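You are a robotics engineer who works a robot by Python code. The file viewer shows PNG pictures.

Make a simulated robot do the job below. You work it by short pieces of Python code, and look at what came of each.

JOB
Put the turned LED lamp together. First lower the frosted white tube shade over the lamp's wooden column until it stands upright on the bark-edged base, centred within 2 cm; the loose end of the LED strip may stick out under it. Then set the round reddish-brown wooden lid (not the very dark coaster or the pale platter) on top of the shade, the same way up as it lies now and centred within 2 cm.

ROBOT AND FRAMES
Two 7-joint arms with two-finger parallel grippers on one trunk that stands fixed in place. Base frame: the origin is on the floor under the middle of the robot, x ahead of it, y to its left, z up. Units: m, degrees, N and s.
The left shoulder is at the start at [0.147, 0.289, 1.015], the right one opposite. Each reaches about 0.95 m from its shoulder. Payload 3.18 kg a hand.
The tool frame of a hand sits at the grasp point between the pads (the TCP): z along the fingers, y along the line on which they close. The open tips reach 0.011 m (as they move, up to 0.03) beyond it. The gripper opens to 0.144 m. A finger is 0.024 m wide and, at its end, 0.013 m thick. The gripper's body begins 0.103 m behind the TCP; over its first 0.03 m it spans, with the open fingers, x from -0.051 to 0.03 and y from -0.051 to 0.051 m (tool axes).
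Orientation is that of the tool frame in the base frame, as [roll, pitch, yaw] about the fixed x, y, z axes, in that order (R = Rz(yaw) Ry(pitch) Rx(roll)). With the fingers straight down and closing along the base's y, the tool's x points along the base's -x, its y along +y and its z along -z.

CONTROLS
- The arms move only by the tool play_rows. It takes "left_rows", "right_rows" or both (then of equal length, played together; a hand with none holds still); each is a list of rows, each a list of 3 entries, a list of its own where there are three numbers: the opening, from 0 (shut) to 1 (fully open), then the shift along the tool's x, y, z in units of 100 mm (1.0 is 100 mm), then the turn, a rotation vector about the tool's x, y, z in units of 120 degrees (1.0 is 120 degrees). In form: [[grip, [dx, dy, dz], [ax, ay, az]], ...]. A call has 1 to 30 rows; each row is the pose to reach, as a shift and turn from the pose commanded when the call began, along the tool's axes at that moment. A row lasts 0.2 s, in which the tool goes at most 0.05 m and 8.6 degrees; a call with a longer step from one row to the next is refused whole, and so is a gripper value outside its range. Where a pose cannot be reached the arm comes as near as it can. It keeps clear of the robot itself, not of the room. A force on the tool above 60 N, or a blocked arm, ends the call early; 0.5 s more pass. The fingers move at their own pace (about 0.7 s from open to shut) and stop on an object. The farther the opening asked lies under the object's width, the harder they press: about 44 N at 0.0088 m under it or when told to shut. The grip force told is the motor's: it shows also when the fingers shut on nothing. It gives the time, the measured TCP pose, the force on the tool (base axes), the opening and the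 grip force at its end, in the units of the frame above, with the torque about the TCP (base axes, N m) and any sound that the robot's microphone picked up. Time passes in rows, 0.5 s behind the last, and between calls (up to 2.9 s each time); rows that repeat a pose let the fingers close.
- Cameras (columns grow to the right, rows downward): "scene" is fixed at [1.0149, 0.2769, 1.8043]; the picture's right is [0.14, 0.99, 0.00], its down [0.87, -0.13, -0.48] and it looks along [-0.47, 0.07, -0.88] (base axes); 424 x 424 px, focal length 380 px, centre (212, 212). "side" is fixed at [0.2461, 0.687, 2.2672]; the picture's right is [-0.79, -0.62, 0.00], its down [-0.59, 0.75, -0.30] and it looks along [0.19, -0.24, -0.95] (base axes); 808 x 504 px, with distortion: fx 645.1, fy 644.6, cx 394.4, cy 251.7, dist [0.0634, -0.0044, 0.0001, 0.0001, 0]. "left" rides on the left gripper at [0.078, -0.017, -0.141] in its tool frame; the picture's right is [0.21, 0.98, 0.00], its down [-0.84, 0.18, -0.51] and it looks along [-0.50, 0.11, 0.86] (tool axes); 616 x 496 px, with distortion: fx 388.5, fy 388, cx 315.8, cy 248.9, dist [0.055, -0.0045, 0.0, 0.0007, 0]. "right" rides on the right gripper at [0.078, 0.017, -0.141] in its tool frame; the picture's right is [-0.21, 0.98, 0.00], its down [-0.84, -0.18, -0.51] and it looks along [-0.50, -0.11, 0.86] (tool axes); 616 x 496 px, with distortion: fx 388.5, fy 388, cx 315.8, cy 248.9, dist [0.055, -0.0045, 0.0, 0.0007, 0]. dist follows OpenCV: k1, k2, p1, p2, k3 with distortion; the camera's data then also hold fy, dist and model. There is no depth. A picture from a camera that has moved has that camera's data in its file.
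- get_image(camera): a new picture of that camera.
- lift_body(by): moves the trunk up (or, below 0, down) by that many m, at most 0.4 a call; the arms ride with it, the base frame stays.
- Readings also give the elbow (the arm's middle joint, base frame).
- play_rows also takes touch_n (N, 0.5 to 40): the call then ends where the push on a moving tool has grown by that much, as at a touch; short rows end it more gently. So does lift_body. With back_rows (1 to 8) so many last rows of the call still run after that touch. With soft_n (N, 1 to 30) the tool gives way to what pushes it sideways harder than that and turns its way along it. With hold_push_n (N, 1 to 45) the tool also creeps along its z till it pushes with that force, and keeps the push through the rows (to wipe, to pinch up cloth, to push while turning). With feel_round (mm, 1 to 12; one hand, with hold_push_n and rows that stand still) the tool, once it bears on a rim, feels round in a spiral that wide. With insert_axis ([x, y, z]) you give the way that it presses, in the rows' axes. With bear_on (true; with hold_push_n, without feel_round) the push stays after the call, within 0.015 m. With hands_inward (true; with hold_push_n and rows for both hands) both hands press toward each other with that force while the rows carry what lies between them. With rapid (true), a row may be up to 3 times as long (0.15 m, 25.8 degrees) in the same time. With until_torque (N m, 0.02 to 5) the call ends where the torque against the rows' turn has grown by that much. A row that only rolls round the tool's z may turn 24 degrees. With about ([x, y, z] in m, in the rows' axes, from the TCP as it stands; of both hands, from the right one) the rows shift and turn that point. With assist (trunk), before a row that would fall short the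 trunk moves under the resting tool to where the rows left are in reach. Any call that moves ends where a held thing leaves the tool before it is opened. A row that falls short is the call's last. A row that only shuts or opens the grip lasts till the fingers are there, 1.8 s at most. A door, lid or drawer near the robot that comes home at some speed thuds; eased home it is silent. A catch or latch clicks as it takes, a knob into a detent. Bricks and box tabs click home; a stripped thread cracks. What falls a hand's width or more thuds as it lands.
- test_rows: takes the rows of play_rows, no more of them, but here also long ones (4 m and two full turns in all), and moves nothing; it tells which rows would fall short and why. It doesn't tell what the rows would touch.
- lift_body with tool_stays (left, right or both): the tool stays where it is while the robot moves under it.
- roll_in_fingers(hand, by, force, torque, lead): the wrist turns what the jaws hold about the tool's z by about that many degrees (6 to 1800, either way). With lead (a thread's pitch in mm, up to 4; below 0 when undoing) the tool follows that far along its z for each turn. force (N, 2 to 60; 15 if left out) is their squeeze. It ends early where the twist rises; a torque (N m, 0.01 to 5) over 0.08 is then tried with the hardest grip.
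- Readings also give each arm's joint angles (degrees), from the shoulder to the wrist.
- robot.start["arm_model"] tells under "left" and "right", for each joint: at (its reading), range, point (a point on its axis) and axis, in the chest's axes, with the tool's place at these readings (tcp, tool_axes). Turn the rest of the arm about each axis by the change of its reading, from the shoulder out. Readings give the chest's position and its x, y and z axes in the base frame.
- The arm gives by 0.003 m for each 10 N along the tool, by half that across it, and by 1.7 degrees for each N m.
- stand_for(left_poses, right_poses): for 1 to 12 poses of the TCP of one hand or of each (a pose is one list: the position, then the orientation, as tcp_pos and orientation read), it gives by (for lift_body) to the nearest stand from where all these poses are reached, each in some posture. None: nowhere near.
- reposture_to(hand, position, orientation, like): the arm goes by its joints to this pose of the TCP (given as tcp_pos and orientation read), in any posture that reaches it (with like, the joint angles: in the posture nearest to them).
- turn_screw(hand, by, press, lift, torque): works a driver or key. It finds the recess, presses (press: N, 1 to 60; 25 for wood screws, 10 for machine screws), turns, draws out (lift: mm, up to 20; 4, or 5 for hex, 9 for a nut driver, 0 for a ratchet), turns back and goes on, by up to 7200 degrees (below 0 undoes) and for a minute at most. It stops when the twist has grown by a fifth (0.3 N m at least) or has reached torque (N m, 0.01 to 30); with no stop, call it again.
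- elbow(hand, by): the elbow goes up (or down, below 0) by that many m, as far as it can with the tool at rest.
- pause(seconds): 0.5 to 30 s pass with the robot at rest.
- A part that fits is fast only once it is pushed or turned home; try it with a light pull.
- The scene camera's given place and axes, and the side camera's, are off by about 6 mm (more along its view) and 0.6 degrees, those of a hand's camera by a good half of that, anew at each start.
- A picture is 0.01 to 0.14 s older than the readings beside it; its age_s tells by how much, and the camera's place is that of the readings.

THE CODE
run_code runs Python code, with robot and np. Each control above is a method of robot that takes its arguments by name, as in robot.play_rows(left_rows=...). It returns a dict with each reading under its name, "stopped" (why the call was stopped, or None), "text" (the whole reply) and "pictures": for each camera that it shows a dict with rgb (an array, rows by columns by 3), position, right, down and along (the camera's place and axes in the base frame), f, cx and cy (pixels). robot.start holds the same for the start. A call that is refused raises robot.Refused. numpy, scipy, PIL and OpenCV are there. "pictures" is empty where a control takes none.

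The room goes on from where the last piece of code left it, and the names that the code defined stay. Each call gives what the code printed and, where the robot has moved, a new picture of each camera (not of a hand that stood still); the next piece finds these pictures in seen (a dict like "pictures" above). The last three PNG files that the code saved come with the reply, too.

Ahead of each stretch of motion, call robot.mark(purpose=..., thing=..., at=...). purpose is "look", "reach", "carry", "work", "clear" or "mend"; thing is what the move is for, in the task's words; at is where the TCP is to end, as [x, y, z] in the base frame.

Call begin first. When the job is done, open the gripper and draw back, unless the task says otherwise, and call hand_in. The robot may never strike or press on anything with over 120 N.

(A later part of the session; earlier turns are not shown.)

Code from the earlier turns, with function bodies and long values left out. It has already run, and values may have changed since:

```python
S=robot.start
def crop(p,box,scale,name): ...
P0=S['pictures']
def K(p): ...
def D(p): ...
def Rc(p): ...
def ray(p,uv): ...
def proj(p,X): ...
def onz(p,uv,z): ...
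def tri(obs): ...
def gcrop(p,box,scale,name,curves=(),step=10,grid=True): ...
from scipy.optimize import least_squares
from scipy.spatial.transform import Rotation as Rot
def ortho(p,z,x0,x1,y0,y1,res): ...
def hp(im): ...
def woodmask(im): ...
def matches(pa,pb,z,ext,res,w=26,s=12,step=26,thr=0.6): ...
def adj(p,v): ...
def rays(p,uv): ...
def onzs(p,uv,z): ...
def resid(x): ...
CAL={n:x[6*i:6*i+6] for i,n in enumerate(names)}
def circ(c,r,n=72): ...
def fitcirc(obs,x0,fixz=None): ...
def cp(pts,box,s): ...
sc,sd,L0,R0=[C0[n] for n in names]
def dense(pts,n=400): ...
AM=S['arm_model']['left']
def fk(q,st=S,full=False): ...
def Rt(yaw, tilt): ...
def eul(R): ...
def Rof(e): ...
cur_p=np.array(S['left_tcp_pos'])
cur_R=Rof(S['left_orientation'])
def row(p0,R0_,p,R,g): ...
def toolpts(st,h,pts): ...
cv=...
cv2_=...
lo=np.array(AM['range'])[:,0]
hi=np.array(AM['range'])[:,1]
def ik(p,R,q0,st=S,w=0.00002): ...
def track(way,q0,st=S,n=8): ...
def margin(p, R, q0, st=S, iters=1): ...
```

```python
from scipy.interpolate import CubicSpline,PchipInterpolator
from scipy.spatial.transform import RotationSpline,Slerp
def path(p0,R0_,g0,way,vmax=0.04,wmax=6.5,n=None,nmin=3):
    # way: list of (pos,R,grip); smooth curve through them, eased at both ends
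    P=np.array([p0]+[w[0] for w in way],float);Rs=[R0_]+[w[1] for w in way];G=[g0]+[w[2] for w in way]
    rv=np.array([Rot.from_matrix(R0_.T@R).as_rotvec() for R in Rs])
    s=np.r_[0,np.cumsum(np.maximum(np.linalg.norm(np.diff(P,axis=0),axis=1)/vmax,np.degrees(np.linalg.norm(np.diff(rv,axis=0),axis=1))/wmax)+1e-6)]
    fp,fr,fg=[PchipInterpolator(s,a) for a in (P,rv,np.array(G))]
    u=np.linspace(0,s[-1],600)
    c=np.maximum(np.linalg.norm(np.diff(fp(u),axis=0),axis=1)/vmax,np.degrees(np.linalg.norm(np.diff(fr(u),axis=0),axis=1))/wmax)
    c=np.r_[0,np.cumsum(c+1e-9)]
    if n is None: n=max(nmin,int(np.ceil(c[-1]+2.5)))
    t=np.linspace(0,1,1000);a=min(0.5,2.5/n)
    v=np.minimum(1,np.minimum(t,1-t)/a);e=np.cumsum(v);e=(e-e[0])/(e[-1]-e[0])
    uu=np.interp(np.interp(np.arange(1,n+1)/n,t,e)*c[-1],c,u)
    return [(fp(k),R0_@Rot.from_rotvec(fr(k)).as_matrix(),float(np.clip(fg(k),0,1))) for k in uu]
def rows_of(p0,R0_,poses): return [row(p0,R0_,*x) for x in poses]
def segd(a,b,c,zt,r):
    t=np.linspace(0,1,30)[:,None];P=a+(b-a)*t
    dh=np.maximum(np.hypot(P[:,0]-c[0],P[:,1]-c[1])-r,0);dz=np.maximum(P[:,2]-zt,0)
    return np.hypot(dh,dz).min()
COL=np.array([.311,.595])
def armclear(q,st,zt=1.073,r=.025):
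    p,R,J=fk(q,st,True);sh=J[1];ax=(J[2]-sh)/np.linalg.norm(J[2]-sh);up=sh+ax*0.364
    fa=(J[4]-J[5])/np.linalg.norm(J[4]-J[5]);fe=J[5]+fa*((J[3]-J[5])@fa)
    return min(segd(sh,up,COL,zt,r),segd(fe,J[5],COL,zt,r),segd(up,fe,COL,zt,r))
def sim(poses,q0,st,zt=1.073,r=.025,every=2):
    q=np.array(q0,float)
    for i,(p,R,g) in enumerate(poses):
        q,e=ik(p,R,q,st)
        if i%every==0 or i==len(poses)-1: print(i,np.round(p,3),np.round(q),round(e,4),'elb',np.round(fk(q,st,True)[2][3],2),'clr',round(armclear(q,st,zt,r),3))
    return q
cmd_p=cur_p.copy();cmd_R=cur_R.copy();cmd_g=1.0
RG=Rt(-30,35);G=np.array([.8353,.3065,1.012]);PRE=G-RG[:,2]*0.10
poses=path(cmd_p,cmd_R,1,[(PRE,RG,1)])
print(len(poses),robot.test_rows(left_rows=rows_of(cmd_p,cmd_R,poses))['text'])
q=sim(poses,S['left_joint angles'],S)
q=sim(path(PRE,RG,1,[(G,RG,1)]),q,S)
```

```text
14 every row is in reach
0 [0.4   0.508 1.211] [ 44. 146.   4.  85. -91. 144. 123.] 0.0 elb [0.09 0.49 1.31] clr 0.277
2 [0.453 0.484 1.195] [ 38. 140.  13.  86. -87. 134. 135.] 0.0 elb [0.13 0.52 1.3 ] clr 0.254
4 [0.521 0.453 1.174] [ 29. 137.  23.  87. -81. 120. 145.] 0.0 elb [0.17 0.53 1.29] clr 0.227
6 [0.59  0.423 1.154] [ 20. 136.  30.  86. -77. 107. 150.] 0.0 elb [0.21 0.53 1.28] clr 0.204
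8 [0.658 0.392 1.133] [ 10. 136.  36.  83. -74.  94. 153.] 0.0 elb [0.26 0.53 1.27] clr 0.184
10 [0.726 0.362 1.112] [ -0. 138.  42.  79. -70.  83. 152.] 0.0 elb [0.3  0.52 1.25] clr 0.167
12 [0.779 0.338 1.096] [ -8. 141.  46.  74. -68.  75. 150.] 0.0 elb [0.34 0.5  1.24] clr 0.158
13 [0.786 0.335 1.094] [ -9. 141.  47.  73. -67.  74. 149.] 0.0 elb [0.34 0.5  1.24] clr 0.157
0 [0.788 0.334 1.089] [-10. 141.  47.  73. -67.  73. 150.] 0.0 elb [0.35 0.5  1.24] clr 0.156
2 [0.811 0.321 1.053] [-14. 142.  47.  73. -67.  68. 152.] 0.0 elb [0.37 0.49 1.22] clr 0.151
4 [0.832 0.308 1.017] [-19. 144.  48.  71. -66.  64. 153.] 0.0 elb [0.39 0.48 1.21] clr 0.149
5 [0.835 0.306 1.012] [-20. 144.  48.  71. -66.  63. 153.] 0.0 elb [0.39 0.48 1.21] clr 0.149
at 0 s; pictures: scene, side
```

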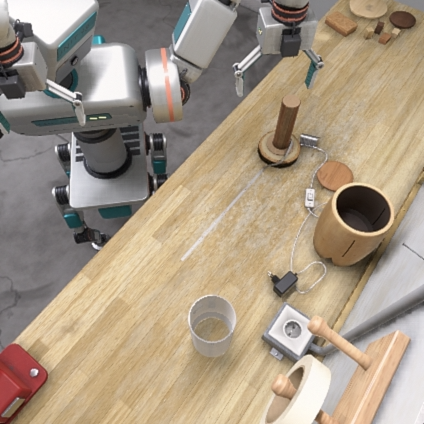

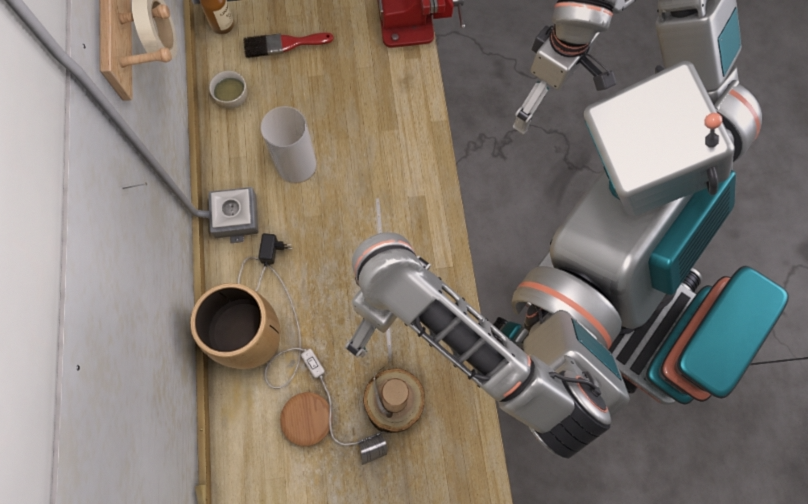

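```python
LOG=[]
def show(r):
    print(r['text'])
def play(poses,**kw):
    global cmd_p,cmd_R,cmd_g,last
    r=robot.play_rows(left_rows=rows_of(cmd_p,cmd_R,poses),**kw)
    if r['stopped'] is None: cmd_p,cmd_R,cmd_g=np.array(poses[-1][0]),poses[-1][1],poses[-1][2]
    else: cmd_p,cmd_R=np.array(r['left_tcp_pos']),Rof(r['left_orientation'])
    last=r;LOG.append(r);show(r);return r
robot.mark(purpose='reach',thing='frosted white tube shade',at=[float(v) for v in G])
r=play(poses)
```

```text
time: 3.4
left_tcp_pos: [0.7851, 0.3357, 1.0956]
left_orientation: [-179.9, 35.0, 149.9]
left_wrist_force: [-0.1, -0.6, -0.2]
left_torque: [-0.04, 0.01, -0.02]
left_gripper_width: 0.1441
left_grasp_force: 0.0
left_joint angles: [-12.3, 139.0, 52.0, 73.0, -72.6, 76.7, 150.1]
left_elbow: [0.3492, 0.5069, 1.2256]
right_tcp_pos: [0.4191, 0.0094, 1.204]
right_orientation: [179.8, 0.0, 180.0]
right_wrist_force: [-0.4, 0.7, 0.0]
right_torque: [-0.02, 0.01, -0.03]
right_gripper_width: 0.144
right_grasp_force: 0.0
right_joint angles: [169.0, 4.8, -79.5, 74.1, -100.7, 147.5, -155.0]
right_elbow: [0.3711, -0.2902, 1.3073]
left joints allow a turn about the tool's z of: [320.0, -20.0]
trunk travel left (down, up): [-0.103, 0.266]
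chest position: [0.1282, -0.0006, 1.0258]
chest axes: [[0.8844, -0.0001, -0.4668], [0.0001, 1.0, -0.0002], [0.4668, 0.0001, 0.8844]]
at 3 s; pictures: scene, left, side
```

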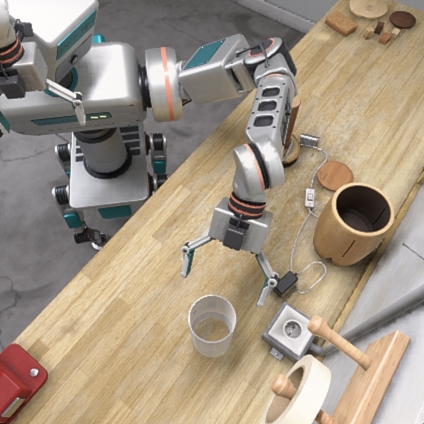

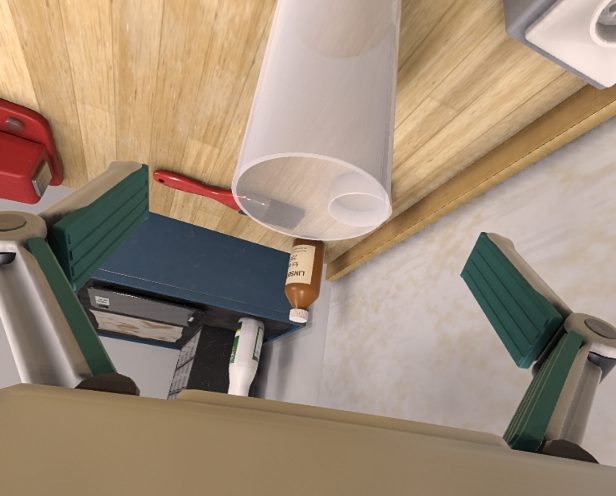

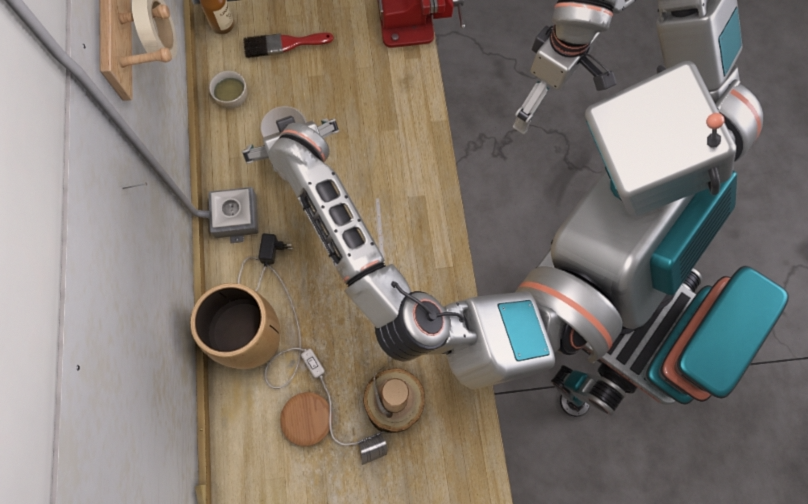

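```python
P1=dict(seen);L1=adj(P1['left'],CAL['left'])
cv=[(circ([.8353,.3064,1.0434],.0481),(255,0,0)),(circ([.8353,.3064,.8588],.0481),(0,0,255))]
gcrop(L1,(215,0,415,250),4.4,'a.png',cv)
gcrop(L1,(220,135,405,255),6,'b.png')
```

```text
at 3 s; pictures: a.png, b.png
```

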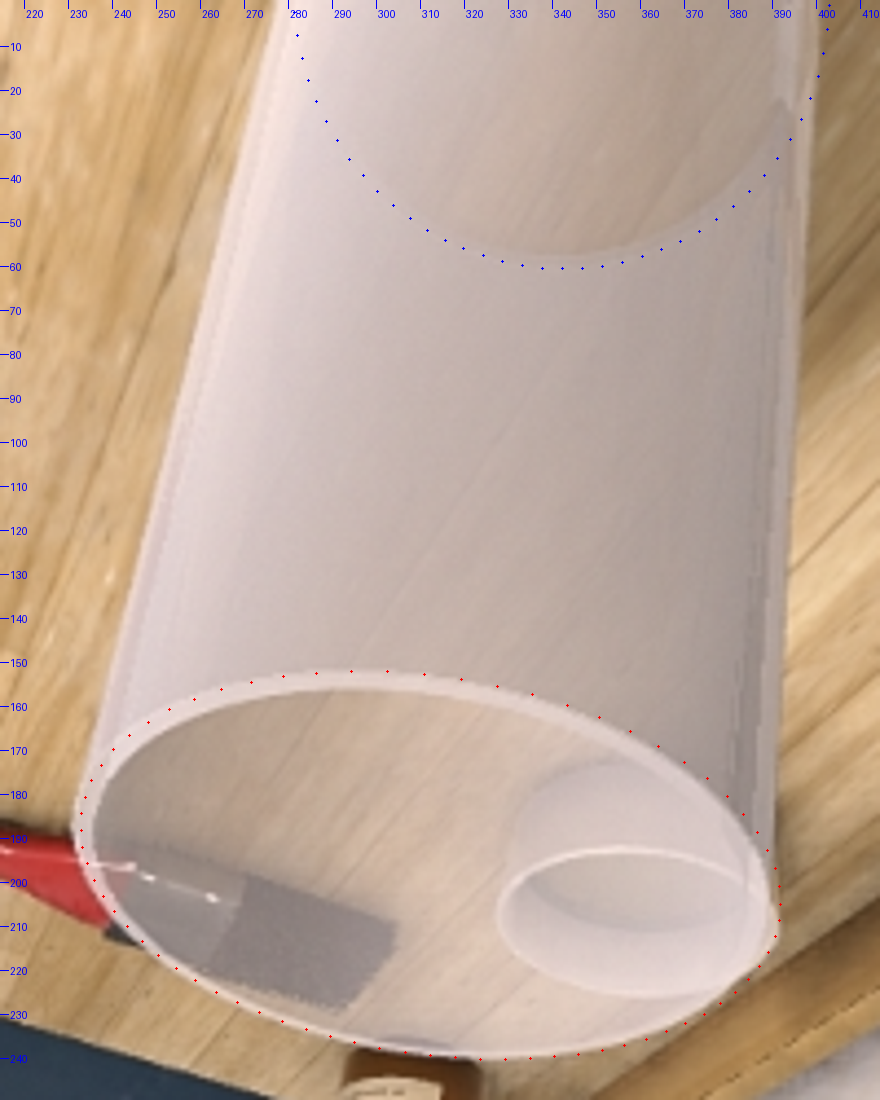

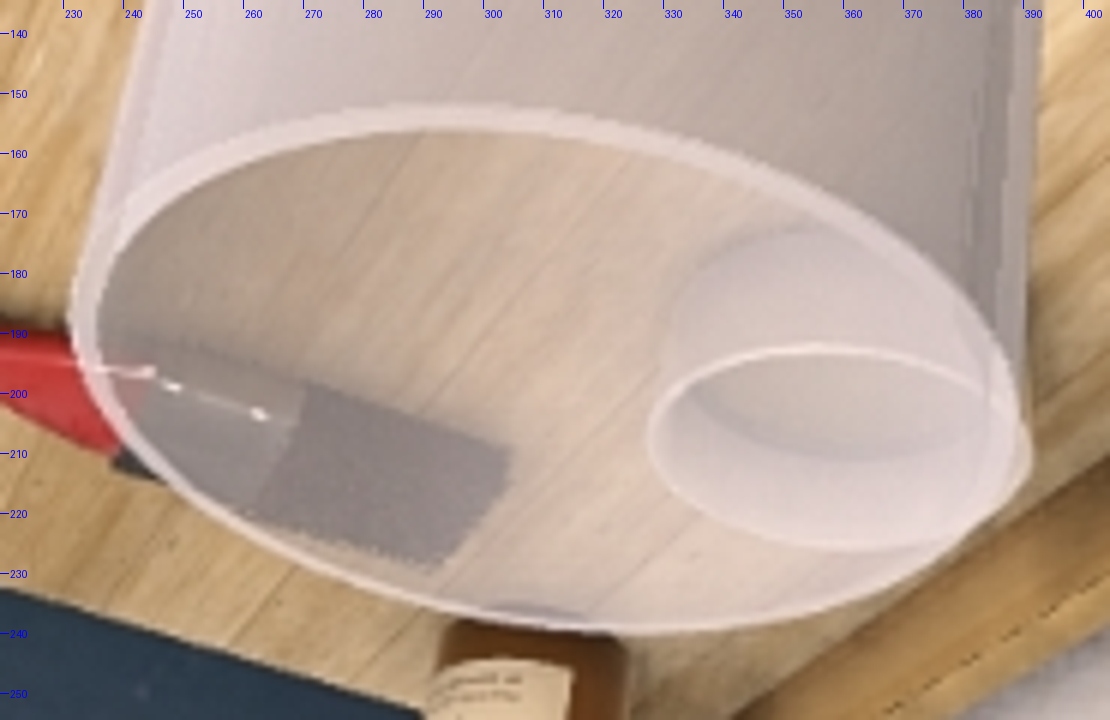

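```python
G=np.array([.8350,.3062,1.011])
poses=path(cmd_p,cmd_R,1,[(G,RG,0.86)],vmax=0.03)
poses+=[(G,RG,0.74),(G,RG,0.635),(G,RG,0.635),(G,RG,0.635)]
robot.mark(purpose='reach',thing='frosted white tube shade',at=[float(v) for v in G])
r=play(poses)
```

```text
time: 6.3
left_tcp_pos: [0.8344, 0.3069, 1.0111]
left_orientation: [-180.0, 34.9, 149.8]
left_wrist_force: [-0.4, -0.6, 0.8]
left_mean force: [0.02, 0.11, -0.01]
left_torque: [0.01, -0.02, 0.0]
left_gripper_width: 0.0949
left_grasp_force: 13.6
left_joint angles: [-23.0, 142.6, 53.2, 71.1, -71.8, 66.0, 154.4]
left_elbow: [0.3897, 0.4883, 1.197]
right_tcp_pos: [0.4193, 0.0092, 1.2039]
right_orientation: [179.8, 0.0, 180.0]
right_wrist_force: [1.2, 0.3, -0.4]
right_mean force: [0.05, 0.08, 0.09]
right_torque: [-0.01, 0.02, -0.02]
right_gripper_width: 0.144
right_grasp_force: 0.0
right_joint angles: [168.7, 4.9, -79.5, 74.2, -100.7, 147.4, -154.9]
right_elbow: [0.3711, -0.2902, 1.3073]
left joints allow a turn about the tool's z of: [320.0, -20.0]
trunk travel left (down, up): [-0.103, 0.266]
chest position: [0.1279, -0.0008, 1.0263]
chest axes: [[0.8852, 0.0, -0.4652], [0.0, 1.0, 0.0], [0.4652, 0.0, 0.8852]]
at 6 s; pictures: scene, left, side
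```

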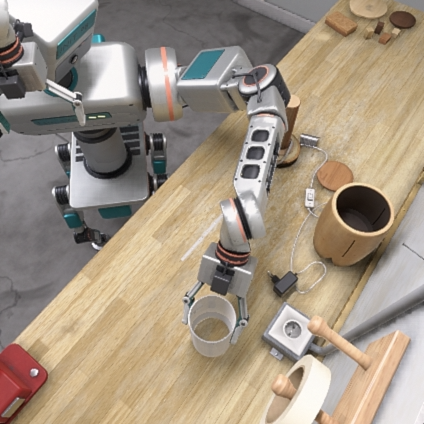

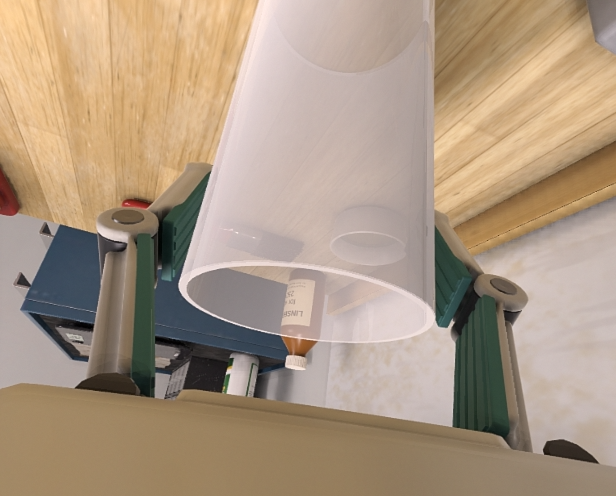

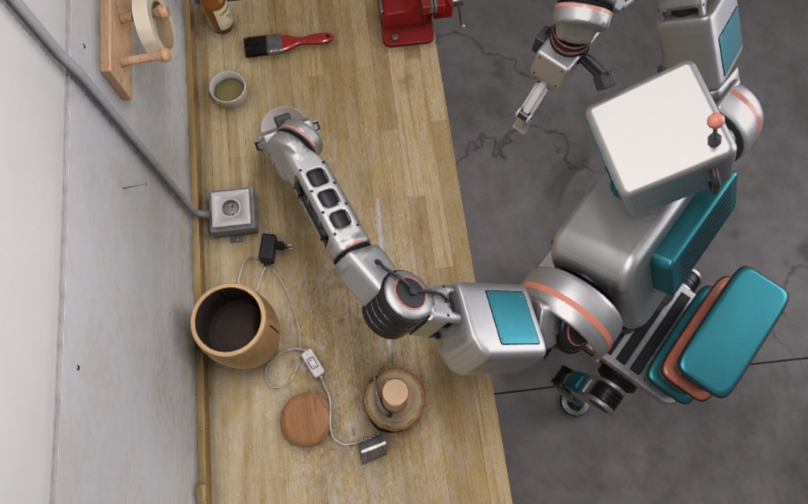

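```python
P2=dict(seen);L2=adj(P2['left'],CAL['left']);ST2=last
cv=[(circ([.8353,.3064,1.0434],.0483),(255,0,0)),(circ([.8353,.3064,.8588],.0483),(0,0,255))]
gcrop(L2,(160,0,460,360),3,'a.png',cv,step=20)
for yaw in (-15,0,15):
    RP=Rt(yaw,35)
    way=[([.825,.311,1.06],RG,.635),([.66,.40,1.21],Rt(-30+(yaw+30)*.35,35),.635),([.45,.52,1.262],Rt(-30+(yaw+30)*.8,35),.635),([.311,.595,1.262],RP,.635)]
    poses=path(cmd_p,cmd_R,.635,way)
    dn=path(poses[-1][0],RP,.635,[([.311,.595,1.04],RP,.635)])
    print(yaw,len(poses),robot.test_rows(left_rows=rows_of(cmd_p,cmd_R,poses+dn))['text'])
    q=sim(poses+dn,last['left_joint angles'],last,every=3)
```

```text
-15 21 every row is in reach
0 [0.834 0.307 1.019] [-22. 143.  53.  71. -72.  67. 154.] 0.0 elb [0.39 0.49 1.2 ] clr 0.14
3 [0.799 0.324 1.106] [-14. 142.  53.  68. -72.  78. 149.] 0.0 elb [0.36 0.49 1.23] clr 0.157
6 [0.721 0.366 1.177] [  0. 136.  49.  75. -75.  88. 149.] 0.0 elb [0.29 0.52 1.25] clr 0.165
9 [0.63  0.417 1.222] [ 15. 129.  45.  81. -81. 100. 147.] 0.0 elb [0.22 0.56 1.25] clr 0.175
12 [0.535 0.472 1.252] [ 32. 123.  38.  85. -88. 114. 141.] 0.0 elb [0.15 0.58 1.23] clr 0.193
15 [0.436 0.528 1.262] [ 52. 120.  26.  86. -98. 130. 130.] 0.0 elb [0.09 0.6  1.2 ] clr 0.217
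18 [0.338 0.581 1.262] [  73.  124.    7.   84. -104.  144.  113.] 0.0 elb [0.02 0.59 1.18] clr 0.258
21 [0.311 0.595 1.255] [  79.  126.    1.   84. -106.  147.  108.] 0.0 elb [-0.    0.58  1.17] clr 0.27
24 [0.311 0.595 1.168] [ 103.  119.  -17.  100. -109.  143.  116.] 0.0 elb [-0.01  0.61  1.09] clr 0.266
27 [0.311 0.595 1.067] [ 126.  124.  -44.  115. -106.  132.  121.] 0.0 elb [-0.04  0.6   1.01] clr 0.22
29 [0.311 0.595 1.04 ] [ 130.  126.  -51.  118. -106.  129.  122.] 0.0 elb [-0.05  0.6   0.99] clr 0.204
0 21 every row is in reach
0 [0.834 0.307 1.019] [-22. 143.  53.  71. -72.  67. 154.] 0.0 elb [0.39 0.49 1.2 ] clr 0.14
3 [0.799 0.324 1.106] [-14. 142.  52.  69. -72.  78. 150.] 0.0 elb [0.36 0.49 1.23] clr 0.157
6 [0.721 0.366 1.177] [  1. 137.  49.  76. -76.  87. 153.] 0.0 elb [0.29 0.52 1.26] clr 0.168
9 [0.63  0.417 1.222] [ 17. 130.  43.  83. -82.  98. 155.] 0.0 elb [0.22 0.55 1.26] clr 0.182
12 [0.535 0.472 1.252] [ 34. 125.  36.  88. -90. 112. 152.] 0.0 elb [0.14 0.58 1.24] clr 0.203
15 [0.436 0.528 1.262] [ 55. 122.  24.  91. -99. 126. 145.] 0.0 elb [0.08 0.59 1.21] clr 0.229
18 [0.338 0.581 1.262] [  75.  126.    7.   90. -105.  138.  131.] 0.0 elb [0.01 0.58 1.19] clr 0.268
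21 [0.311 0.595 1.255] [  81.  128.    1.   90. -106.  140.  126.] 0.0 elb [-0.01  0.57  1.18] clr 0.278
24 [0.311 0.595 1.168] [ 102.  122.  -16.  106. -110.  138.  134.] 0.0 elb [-0.02  0.6   1.1 ] clr 0.274
27 [0.311 0.595 1.067] [ 125.  126.  -42.  121. -108.  128.  139.] 0.0 elb [-0.05  0.59  1.02] clr 0.223
29 [0.311 0.595 1.04 ] [ 129.  128.  -48.  124. -108.  125.  140.] 0.0 elb [-0.06  0.59  1.  ] clr 0.206
15 21 every row is in reach
0 [0.834 0.307 1.019] [-22. 143.  53.  71. -72.  67. 154.] 0.0 elb [0.39 0.49 1.2 ] clr 0.14
3 [0.799 0.324 1.106] [-13. 142.  52.  69. -72.  77. 151.] 0.0 elb [0.36 0.49 1.23] clr 0.158
6 [0.721 0.366 1.177] [  2. 137.  48.  77. -77.  86. 158.] 0.0 elb [0.29 0.52 1.26] clr 0.172
9 [0.63  0.417 1.222] [ 18. 131.  42.  85. -84.  97. 163.] 0.0 elb [0.21 0.55 1.27] clr 0.19
12 [0.535 0.472 1.252] [ 36. 128.  33.  90. -92. 110. 163.] 0.0 elb [0.14 0.57 1.25] clr 0.214
15 [0.436 0.528 1.262] [  56.  126.   21.   94. -100.  123.  158.] 0.0 elb [0.07 0.58 1.23] clr 0.243
18 [0.338 0.581 1.262] [  75.  130.    6.   94. -105.  133.  147.] 0.0 elb [-0.01  0.56  1.2 ] clr 0.279
21 [0.311 0.595 1.255] [  80.  132.    1.   95. -106.  135.  144.] 0.0 elb [-0.03  0.56  1.19] clr 0.288
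24 [0.311 0.595 1.168] [  99.  126.  -14.  111. -110.  133.  151.] 0.0 elb [-0.04  0.59  1.11] clr 0.284
27 [0.311 0.595 1.067] [ 120.  128.  -37.  126. -111.  124.  157.] 0.0 elb [-0.06  0.59  1.03] clr 0.226
29 [0.311 0.595 1.04 ] [ 124.  130.  -44.  130. -111.  121.  158.] 0.0 elb [-0.07  0.58  1.01] clr 0.207
at 6 s; pictures: scene, side, a.png
```

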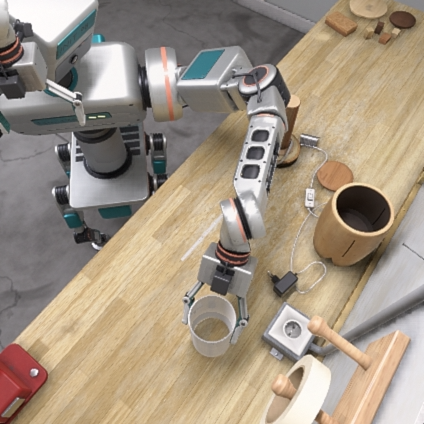

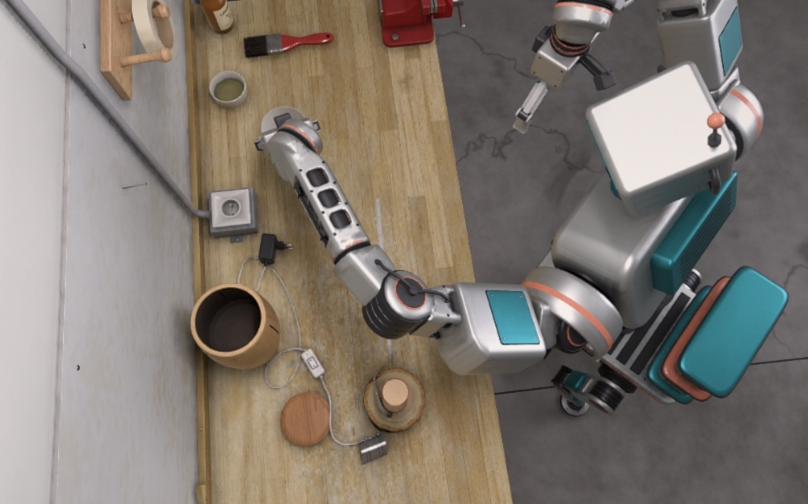

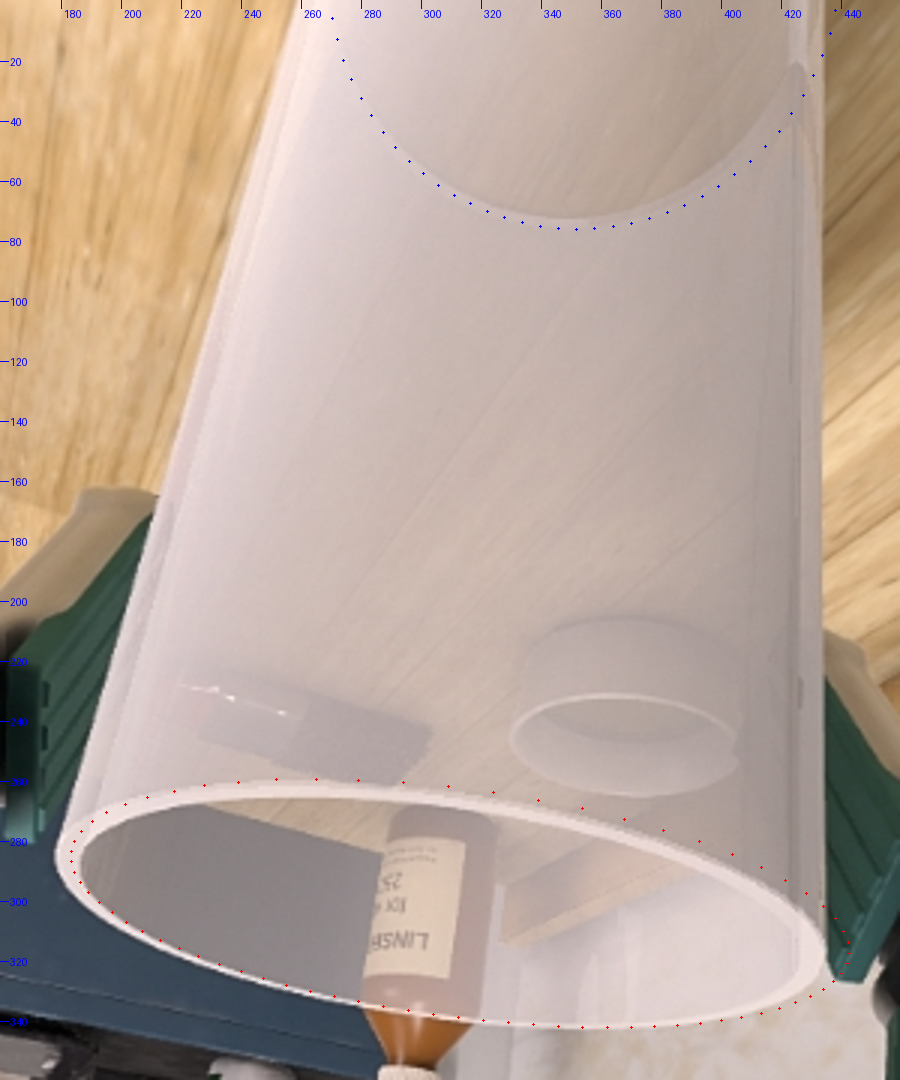

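```python
RP=Rt(0,35)
way=[([.827,.310,1.06],RG,.635),([.66,.40,1.21],Rt(-20,35),.635),([.45,.52,1.258],Rt(-6,35),.635),([.311,.595,1.258],RP,.635)]
poses=path(cmd_p,cmd_R,.635,way,vmax=0.036)
poses+=[poses[-1]]*2
robot.mark(purpose='carry',thing='frosted white tube shade',at=[.311,.595,1.258])
r=play(poses)
```

```text
time: 8.8
left_tcp_pos: [0.6962, 0.3816, 1.1908]
left_orientation: [-179.6, 34.9, 158.3]
left_wrist_force: [1.5, -0.1, 0.2]
left_torque: [0.03, 0.08, 0.02]
left_gripper_width: 0.0916
left_grasp_force: 0.2
left_joint angles: [8.0, 135.1, 45.1, 78.6, -76.1, 89.7, 153.7]
left_elbow: [0.2634, 0.5266, 1.2608]
right_tcp_pos: [0.423, 0.0088, 1.2009]
right_orientation: [179.9, -0.4, 179.9]
right_wrist_force: [0.3, -0.4, -0.7]
right_torque: [0.03, 0.15, 0.0]
right_gripper_width: 0.1435
right_grasp_force: 0.0
right_joint angles: [169.7, 4.8, -79.7, 73.8, -100.8, 147.9, -155.4]
right_elbow: [0.3705, -0.2867, 1.3025]
left joints allow a turn about the tool's z of: [320.0, -20.0]
trunk travel left (down, up): [-0.103, 0.266]
chest position: [0.1317, -0.0001, 1.0217]
chest axes: [[0.8774, 0.0007, -0.4797], [-0.0005, 1.0, 0.0005], [0.4797, -0.0002, 0.8774]]
stopped in row 11 (left hand): the held thing left the tool; the commanded pose is now the measured one
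at 9 s; pictures: scene, right, left, side
```

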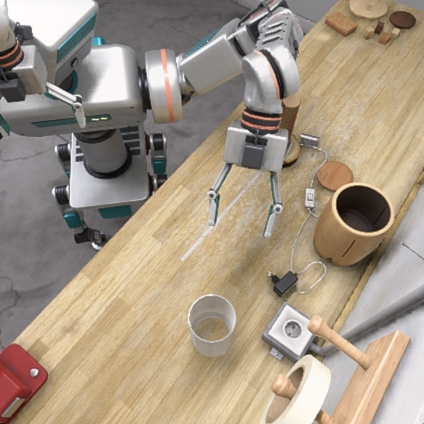

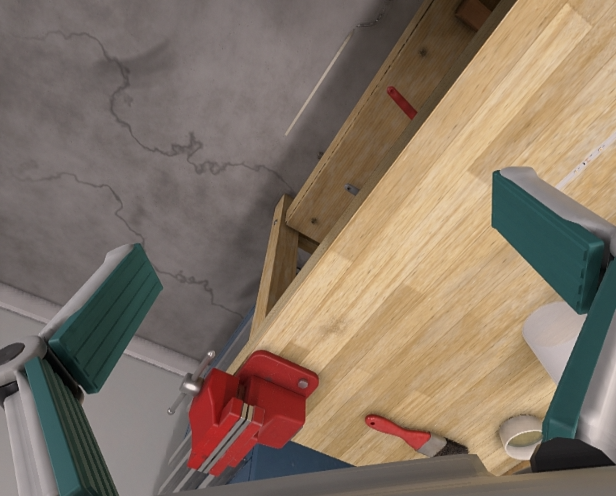

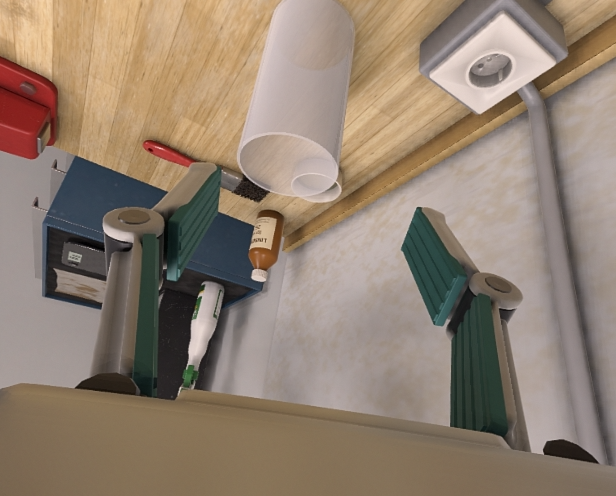

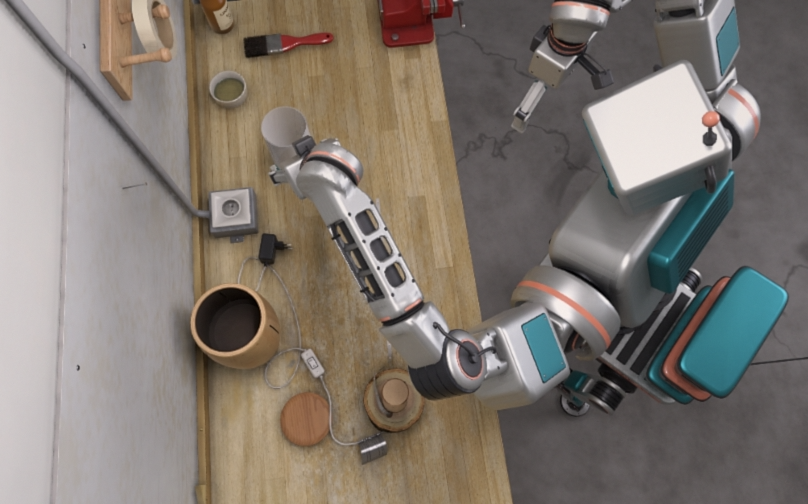

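```python
P3=dict(seen);L3=adj(P3['left'],CAL['left']);ST3=last
sc3=adj(P3['scene'],CAL['scene'])
cv=[(circ([.8353,.3064,1.0434],.0483),(255,0,0)),(circ([.8353,.3064,.8588],.0483),(0,0,255))]
gcrop(L3,(220,0,380,220),5,'a.png',cv)
gcrop(sc3,(170,280,260,370),10,'b.png',cv)
w=0.0916/2
pad=[[x,s*w,z] for s in(-1,1) for x in(-.012,.012) for z in np.arange(-.04,.031,.01)]
gcrop(L3,(90,140,540,360),2.6,'c.png',[(toolpts(last,'left',pad),(255,0,0))],step=20)
for k in (P0,P2,P3):
    print(k['scene']['age_s'])
a=np.asarray(P0['scene']['rgb'])[285:365,180:245].astype(np.float32).mean(2);b=np.asarray(P3['scene']['rgb'])[285:365,180:245].astype(np.float32).mean(2)
print(np.abs(a-b).mean(),np.abs(a-b).max())
```

```text
0.048
0.032
0.032
9.193461 76.0
at 9 s; pictures: a.png, b.png, c.png
```

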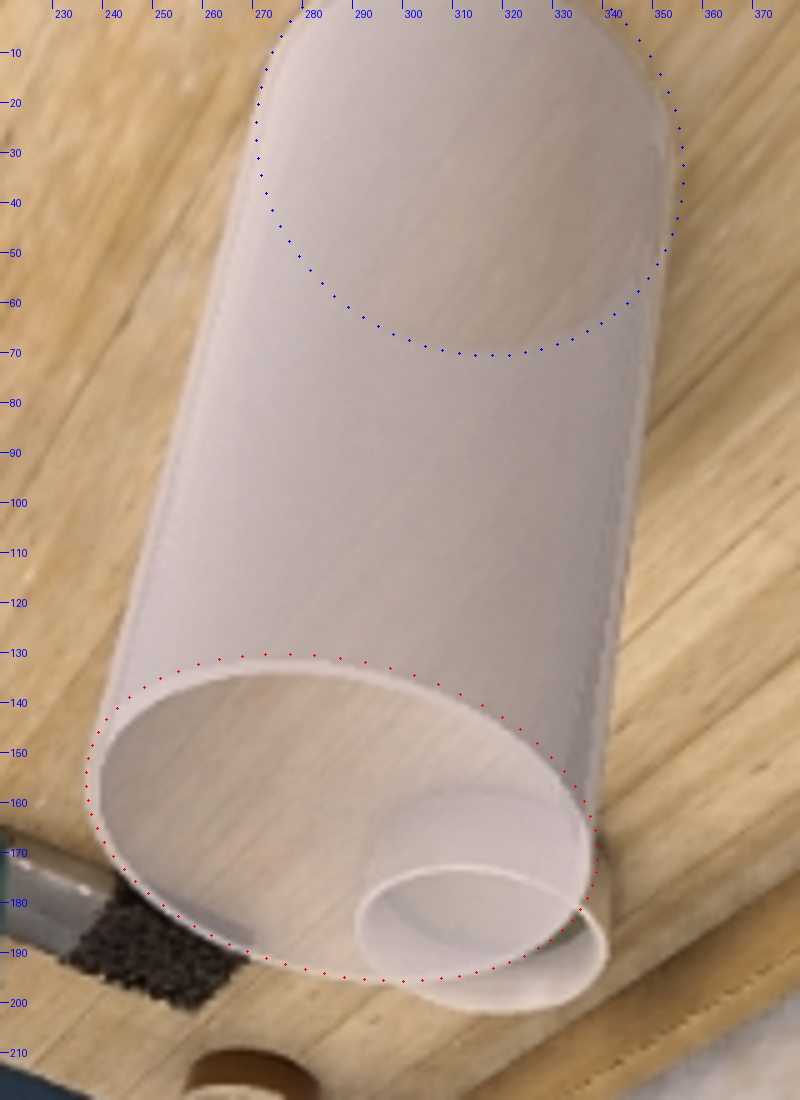

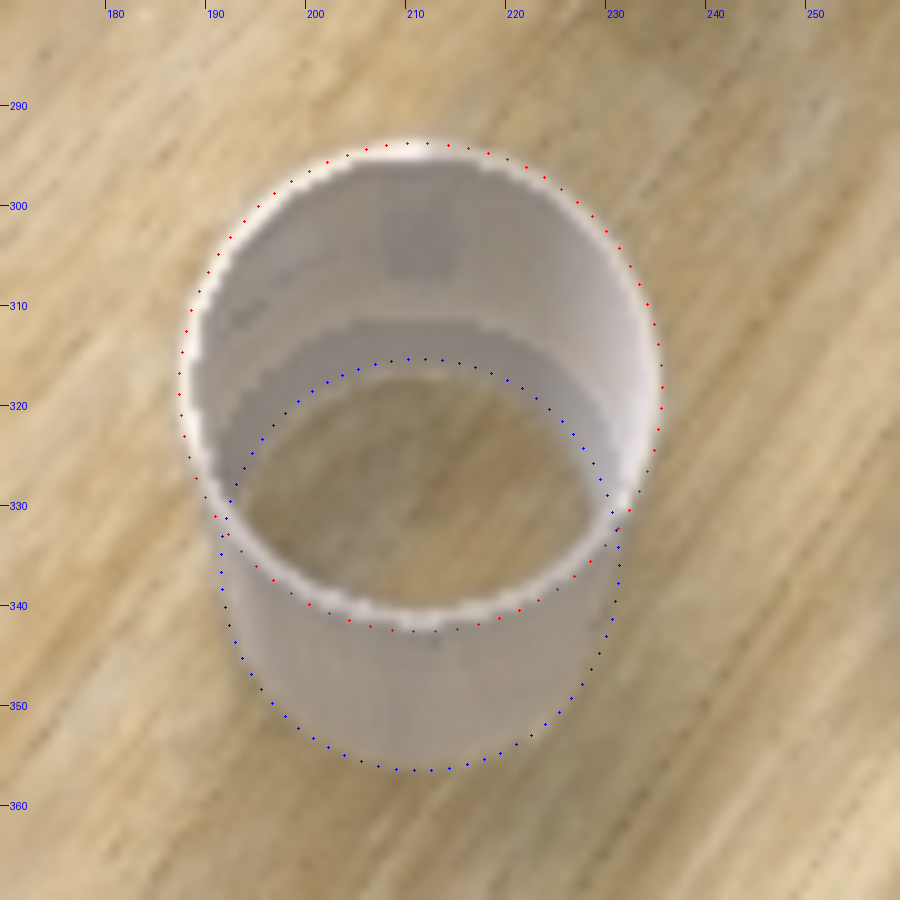

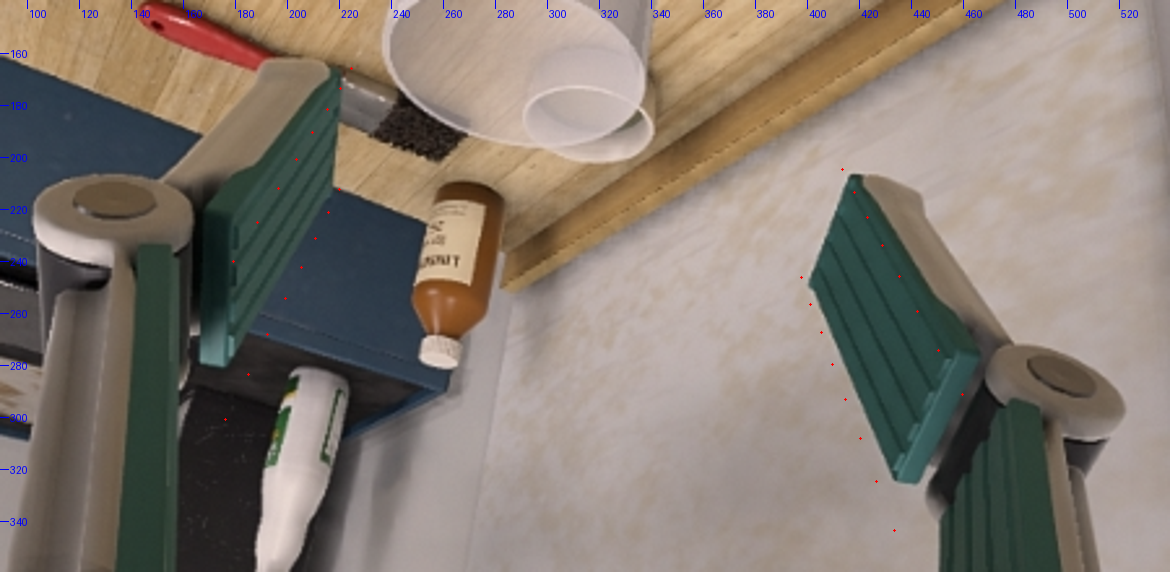

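```python
G=np.array([.8348,.3059,1.003]);PRE=G-RG[:,2]*0.10
GT=0.585
poses=path(cmd_p,cmd_R,0.8,[(PRE,RG,1.0),(G,RG,0.88)],vmax=0.036)
poses+=[(G,RG,0.74),(G,RG,GT),(G,RG,GT),(G,RG,GT)]
print([round(p[2],2) for p in poses])
t=robot.test_rows(left_rows=rows_of(cmd_p,cmd_R,poses))['text'];print(t)
if 'every row' in t:
    robot.mark(purpose='mend',thing='frosted white tube shade',at=[float(v) for v in G])
    r=play(poses)
```

```text
[0.82, 0.87, 0.93, 0.97, 1.0, 1.0, 0.98, 0.93, 0.89, 0.88, 0.74, 0.58, 0.58, 0.58]
every row is in reach
time: 12.8
left_tcp_pos: [0.8323, 0.3052, 1.0093]
left_orientation: [179.8, 35.6, 149.7]
left_wrist_force: [0.5, 0.0, 0.1]
left_mean force: [0.45, 0.0, -0.03]
left_torque: [0.02, 0.03, -0.02]
left_gripper_width: 0.0948
left_grasp_force: 43.9
left_joint angles: [-20.5, 142.3, 50.7, 73.3, -70.0, 63.3, 155.6]
left_elbow: [0.3876, 0.493, 1.1988]
right_tcp_pos: [0.4192, 0.0111, 1.2045]
right_orientation: [179.9, 0.0, -180.0]
right_wrist_force: [0.3, 0.8, -0.3]
right_mean force: [-0.19, -0.08, -0.09]
right_torque: [-0.02, -0.03, 0.0]
right_gripper_width: 0.1435
right_grasp_force: 0.2
right_joint angles: [169.7, 4.8, -79.6, 73.8, -100.7, 147.9, -155.4]
right_elbow: [0.3704, -0.2884, 1.3051]
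left joints allow a turn about the tool's z of: [330.0, -20.0]
trunk travel left (down, up): [-0.103, 0.266]
chest position: [0.1304, 0.0003, 1.0233]
chest axes: [[0.8805, 0.0, -0.4741], [0.0, 1.0, 0.0], [0.4741, 0.0, 0.8805]]
at 13 s; pictures: scene, right, left, side
```

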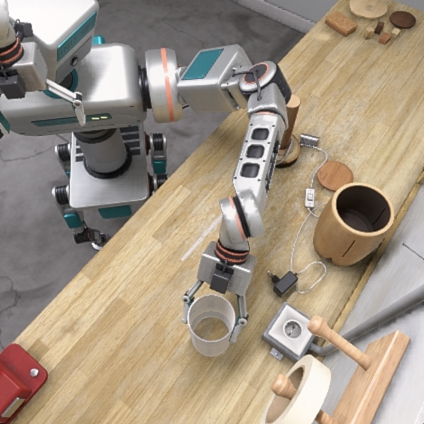

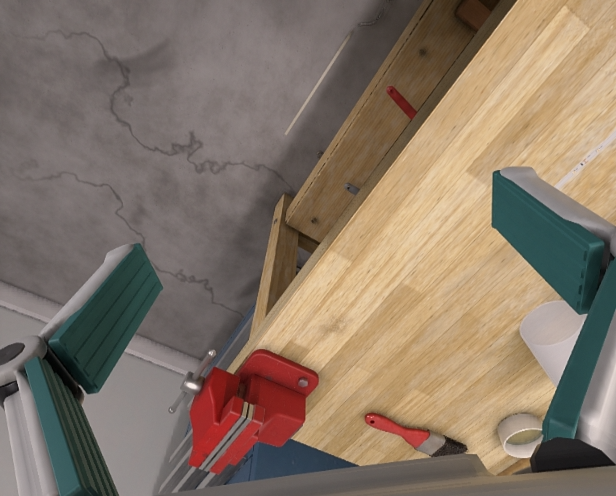

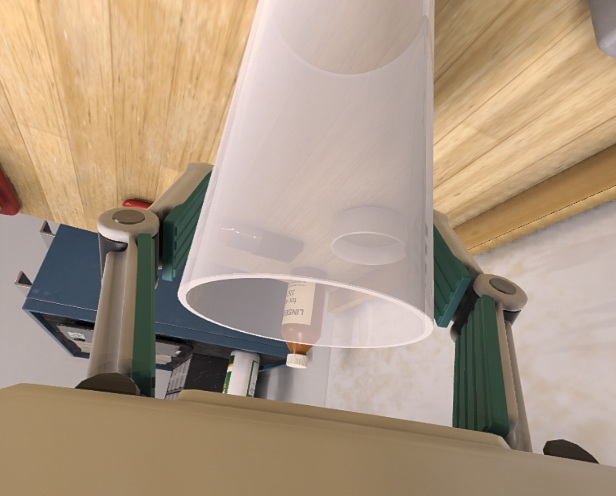

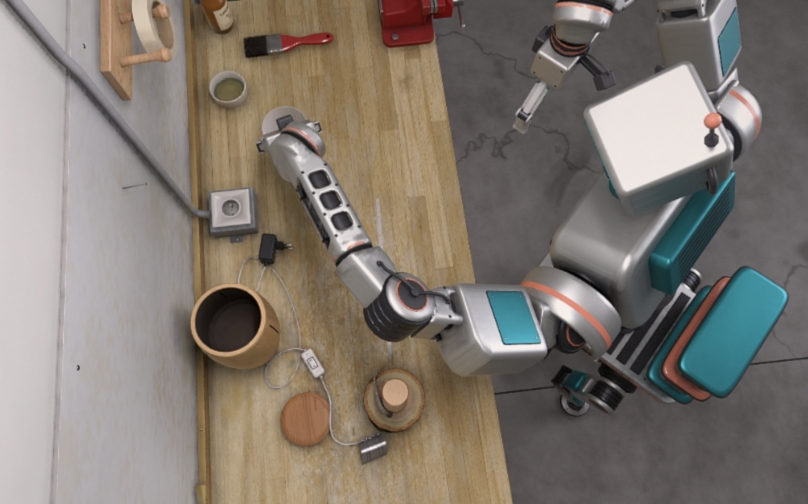

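```python
P4=dict(seen);ST4=last
cmd_p=np.array(last['left_tcp_pos']);cmd_R=Rof(last['left_orientation'])
up=cmd_p+np.array([-.004,.002,.04])
poses=path(cmd_p,cmd_R,GT,[(up,cmd_R,GT)],vmax=0.02)
poses+=[poses[-1]]*3
robot.mark(purpose='carry',thing='frosted white tube shade',at=[float(v) for v in up])
r=play(poses)
```

```text
time: 14.5
left_tcp_pos: [0.8273, 0.3079, 1.0491]
left_orientation: [179.7, 35.6, 149.7]
left_wrist_force: [0.1, 0.5, -2.4]
left_mean force: [-0.3, 0.13, -2.0]
left_torque: [-0.01, 0.01, 0.03]
left_gripper_width: 0.0948
left_grasp_force: 43.2
left_joint angles: [-18.7, 143.4, 52.2, 69.6, -70.3, 69.3, 152.4]
left_elbow: [0.3864, 0.4856, 1.2095]
right_tcp_pos: [0.4192, 0.0111, 1.2046]
right_orientation: [179.9, 0.0, -180.0]
right_wrist_force: [0.2, -0.9, -0.2]
right_mean force: [-0.33, -0.42, 0.08]
right_torque: [-0.03, 0.02, 0.01]
right_gripper_width: 0.1438
right_grasp_force: 0.1
right_joint angles: [169.5, 4.8, -79.6, 73.9, -100.7, 147.8, -155.3]
right_elbow: [0.3704, -0.2884, 1.3051]
left joints allow a turn about the tool's z of: [320.0, -20.0]
trunk travel left (down, up): [-0.103, 0.266]
chest position: [0.1294, 0.0006, 1.0242]
chest axes: [[0.8815, 0.0, -0.4721], [0.0, 1.0, -0.0001], [0.4721, 0.0001, 0.8815]]
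at 15 s; pictures: scene, left, side
```

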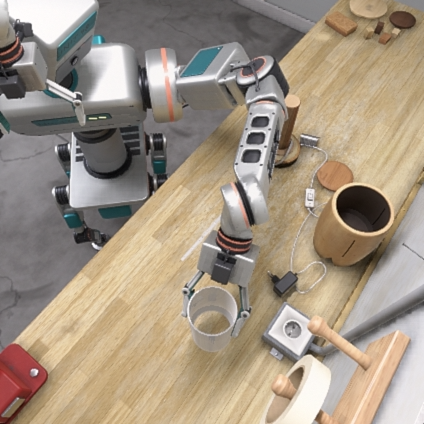

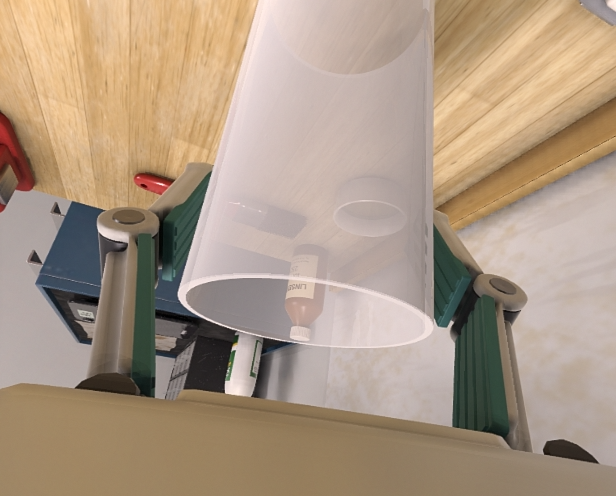

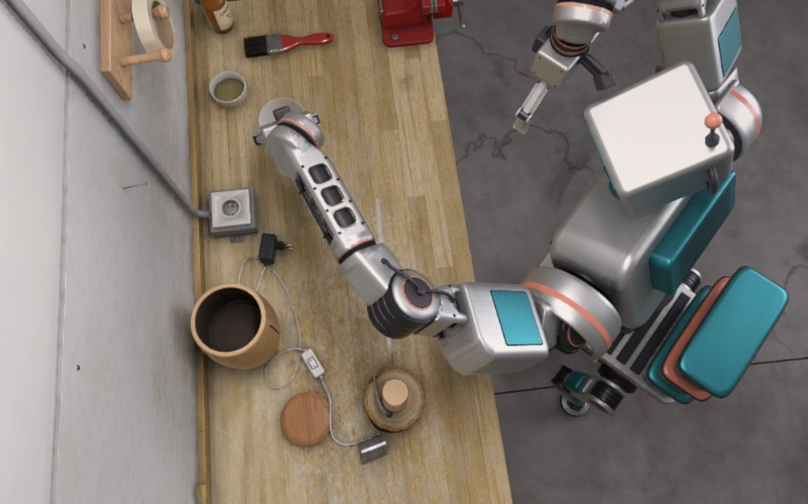

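```python
P5=dict(seen);ST5=last
TL=35.6
RP=Rt(0,TL);AB=np.array([.3092,.595,1.252])
way=[([.66,.40,1.20],Rt(-20,TL),GT),([.45,.52,1.252],Rt(-6,TL),GT),(AB,RP,GT)]
poses=path(cmd_p,cmd_R,GT,way,vmax=0.036)
poses+=[poses[-1]]*1
t=robot.test_rows(left_rows=rows_of(cmd_p,cmd_R,poses))['text'];print(len(poses),t)
if 'every row' in t:
    robot.mark(purpose='carry',thing='frosted white tube shade',at=[float(v) for v in AB])
    r=play(poses)
```

```text
22 every row is in reach
time: 19.2
left_tcp_pos: [0.3095, 0.5936, 1.2525]
left_orientation: [-179.9, 35.8, 179.9]
left_wrist_force: [-0.3, -0.7, -2.0]
left_torque: [-0.01, -0.03, 0.02]
left_gripper_width: 0.0948
left_grasp_force: 44.1
left_joint angles: [82.5, 127.1, 1.7, 90.5, -106.9, 141.1, 126.8]
left_elbow: [-0.0117, 0.5777, 1.1695]
right_tcp_pos: [0.4191, 0.0114, 1.2046]
right_orientation: [179.9, 0.0, -180.0]
right_wrist_force: [-0.6, -0.1, 0.2]
right_torque: [0.02, -0.02, 0.0]
right_gripper_width: 0.1438
right_grasp_force: 0.0
right_joint angles: [169.8, 4.7, -79.6, 73.8, -100.7, 147.9, -155.4]
right_elbow: [0.3704, -0.2884, 1.3051]
left joints allow a turn about the tool's z of: [300.0, -50.0]
trunk travel left (down, up): [-0.103, 0.266]
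chest position: [0.13, 0.0004, 1.0232]
chest axes: [[0.8805, 0.0, -0.474], [-0.0001, 1.0, -0.0002], [0.474, 0.0002, 0.8805]]
at 19 s; pictures: scene, left, side
```

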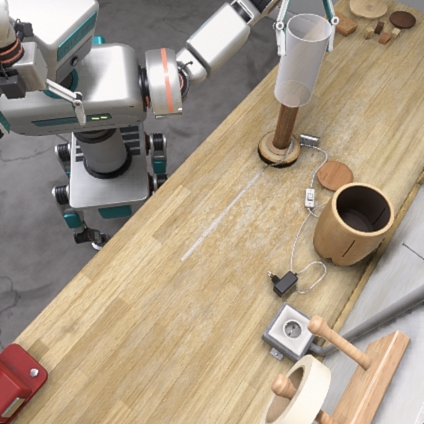

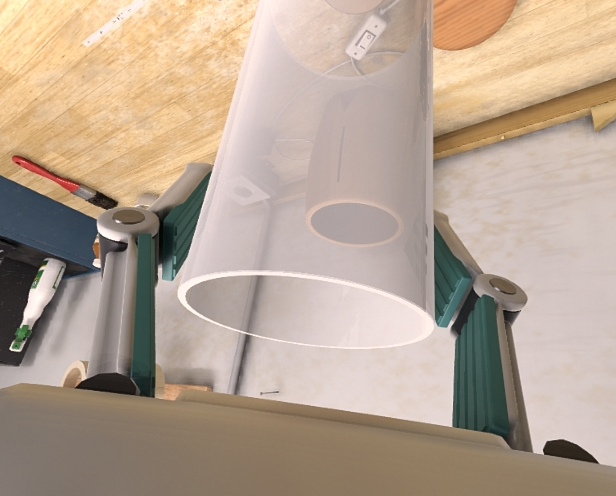

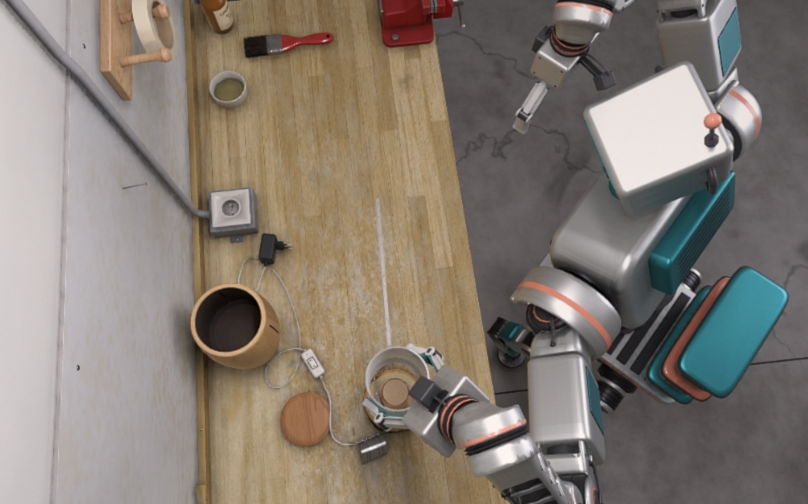

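```python
P6=dict(seen);ST6=last
C6={n:adj(P6[n],CAL[n]) for n in ('scene','side','left')}
tp=np.array(last['left_tcp_pos']);tc=tp+[.0018,0,0]
cv=[(circ(tc+[0,0,.034],.0483),(255,0,0)),(circ(tc-[0,0,.1505],.0483),(0,0,255)),(circ([.3112,.5949,1.0731],.0232),(0,255,0))]
gcrop(C6['side'],(350,330,450,440),9,'a.png',cv)
gcrop(C6['scene'],(250,0,350,170),6,'b.png',cv)
gcrop(C6['left'],(160,0,460,360),3,'c.png',cv,step=20)
```

```text
at 19 s; pictures: a.png, b.png, c.png
```

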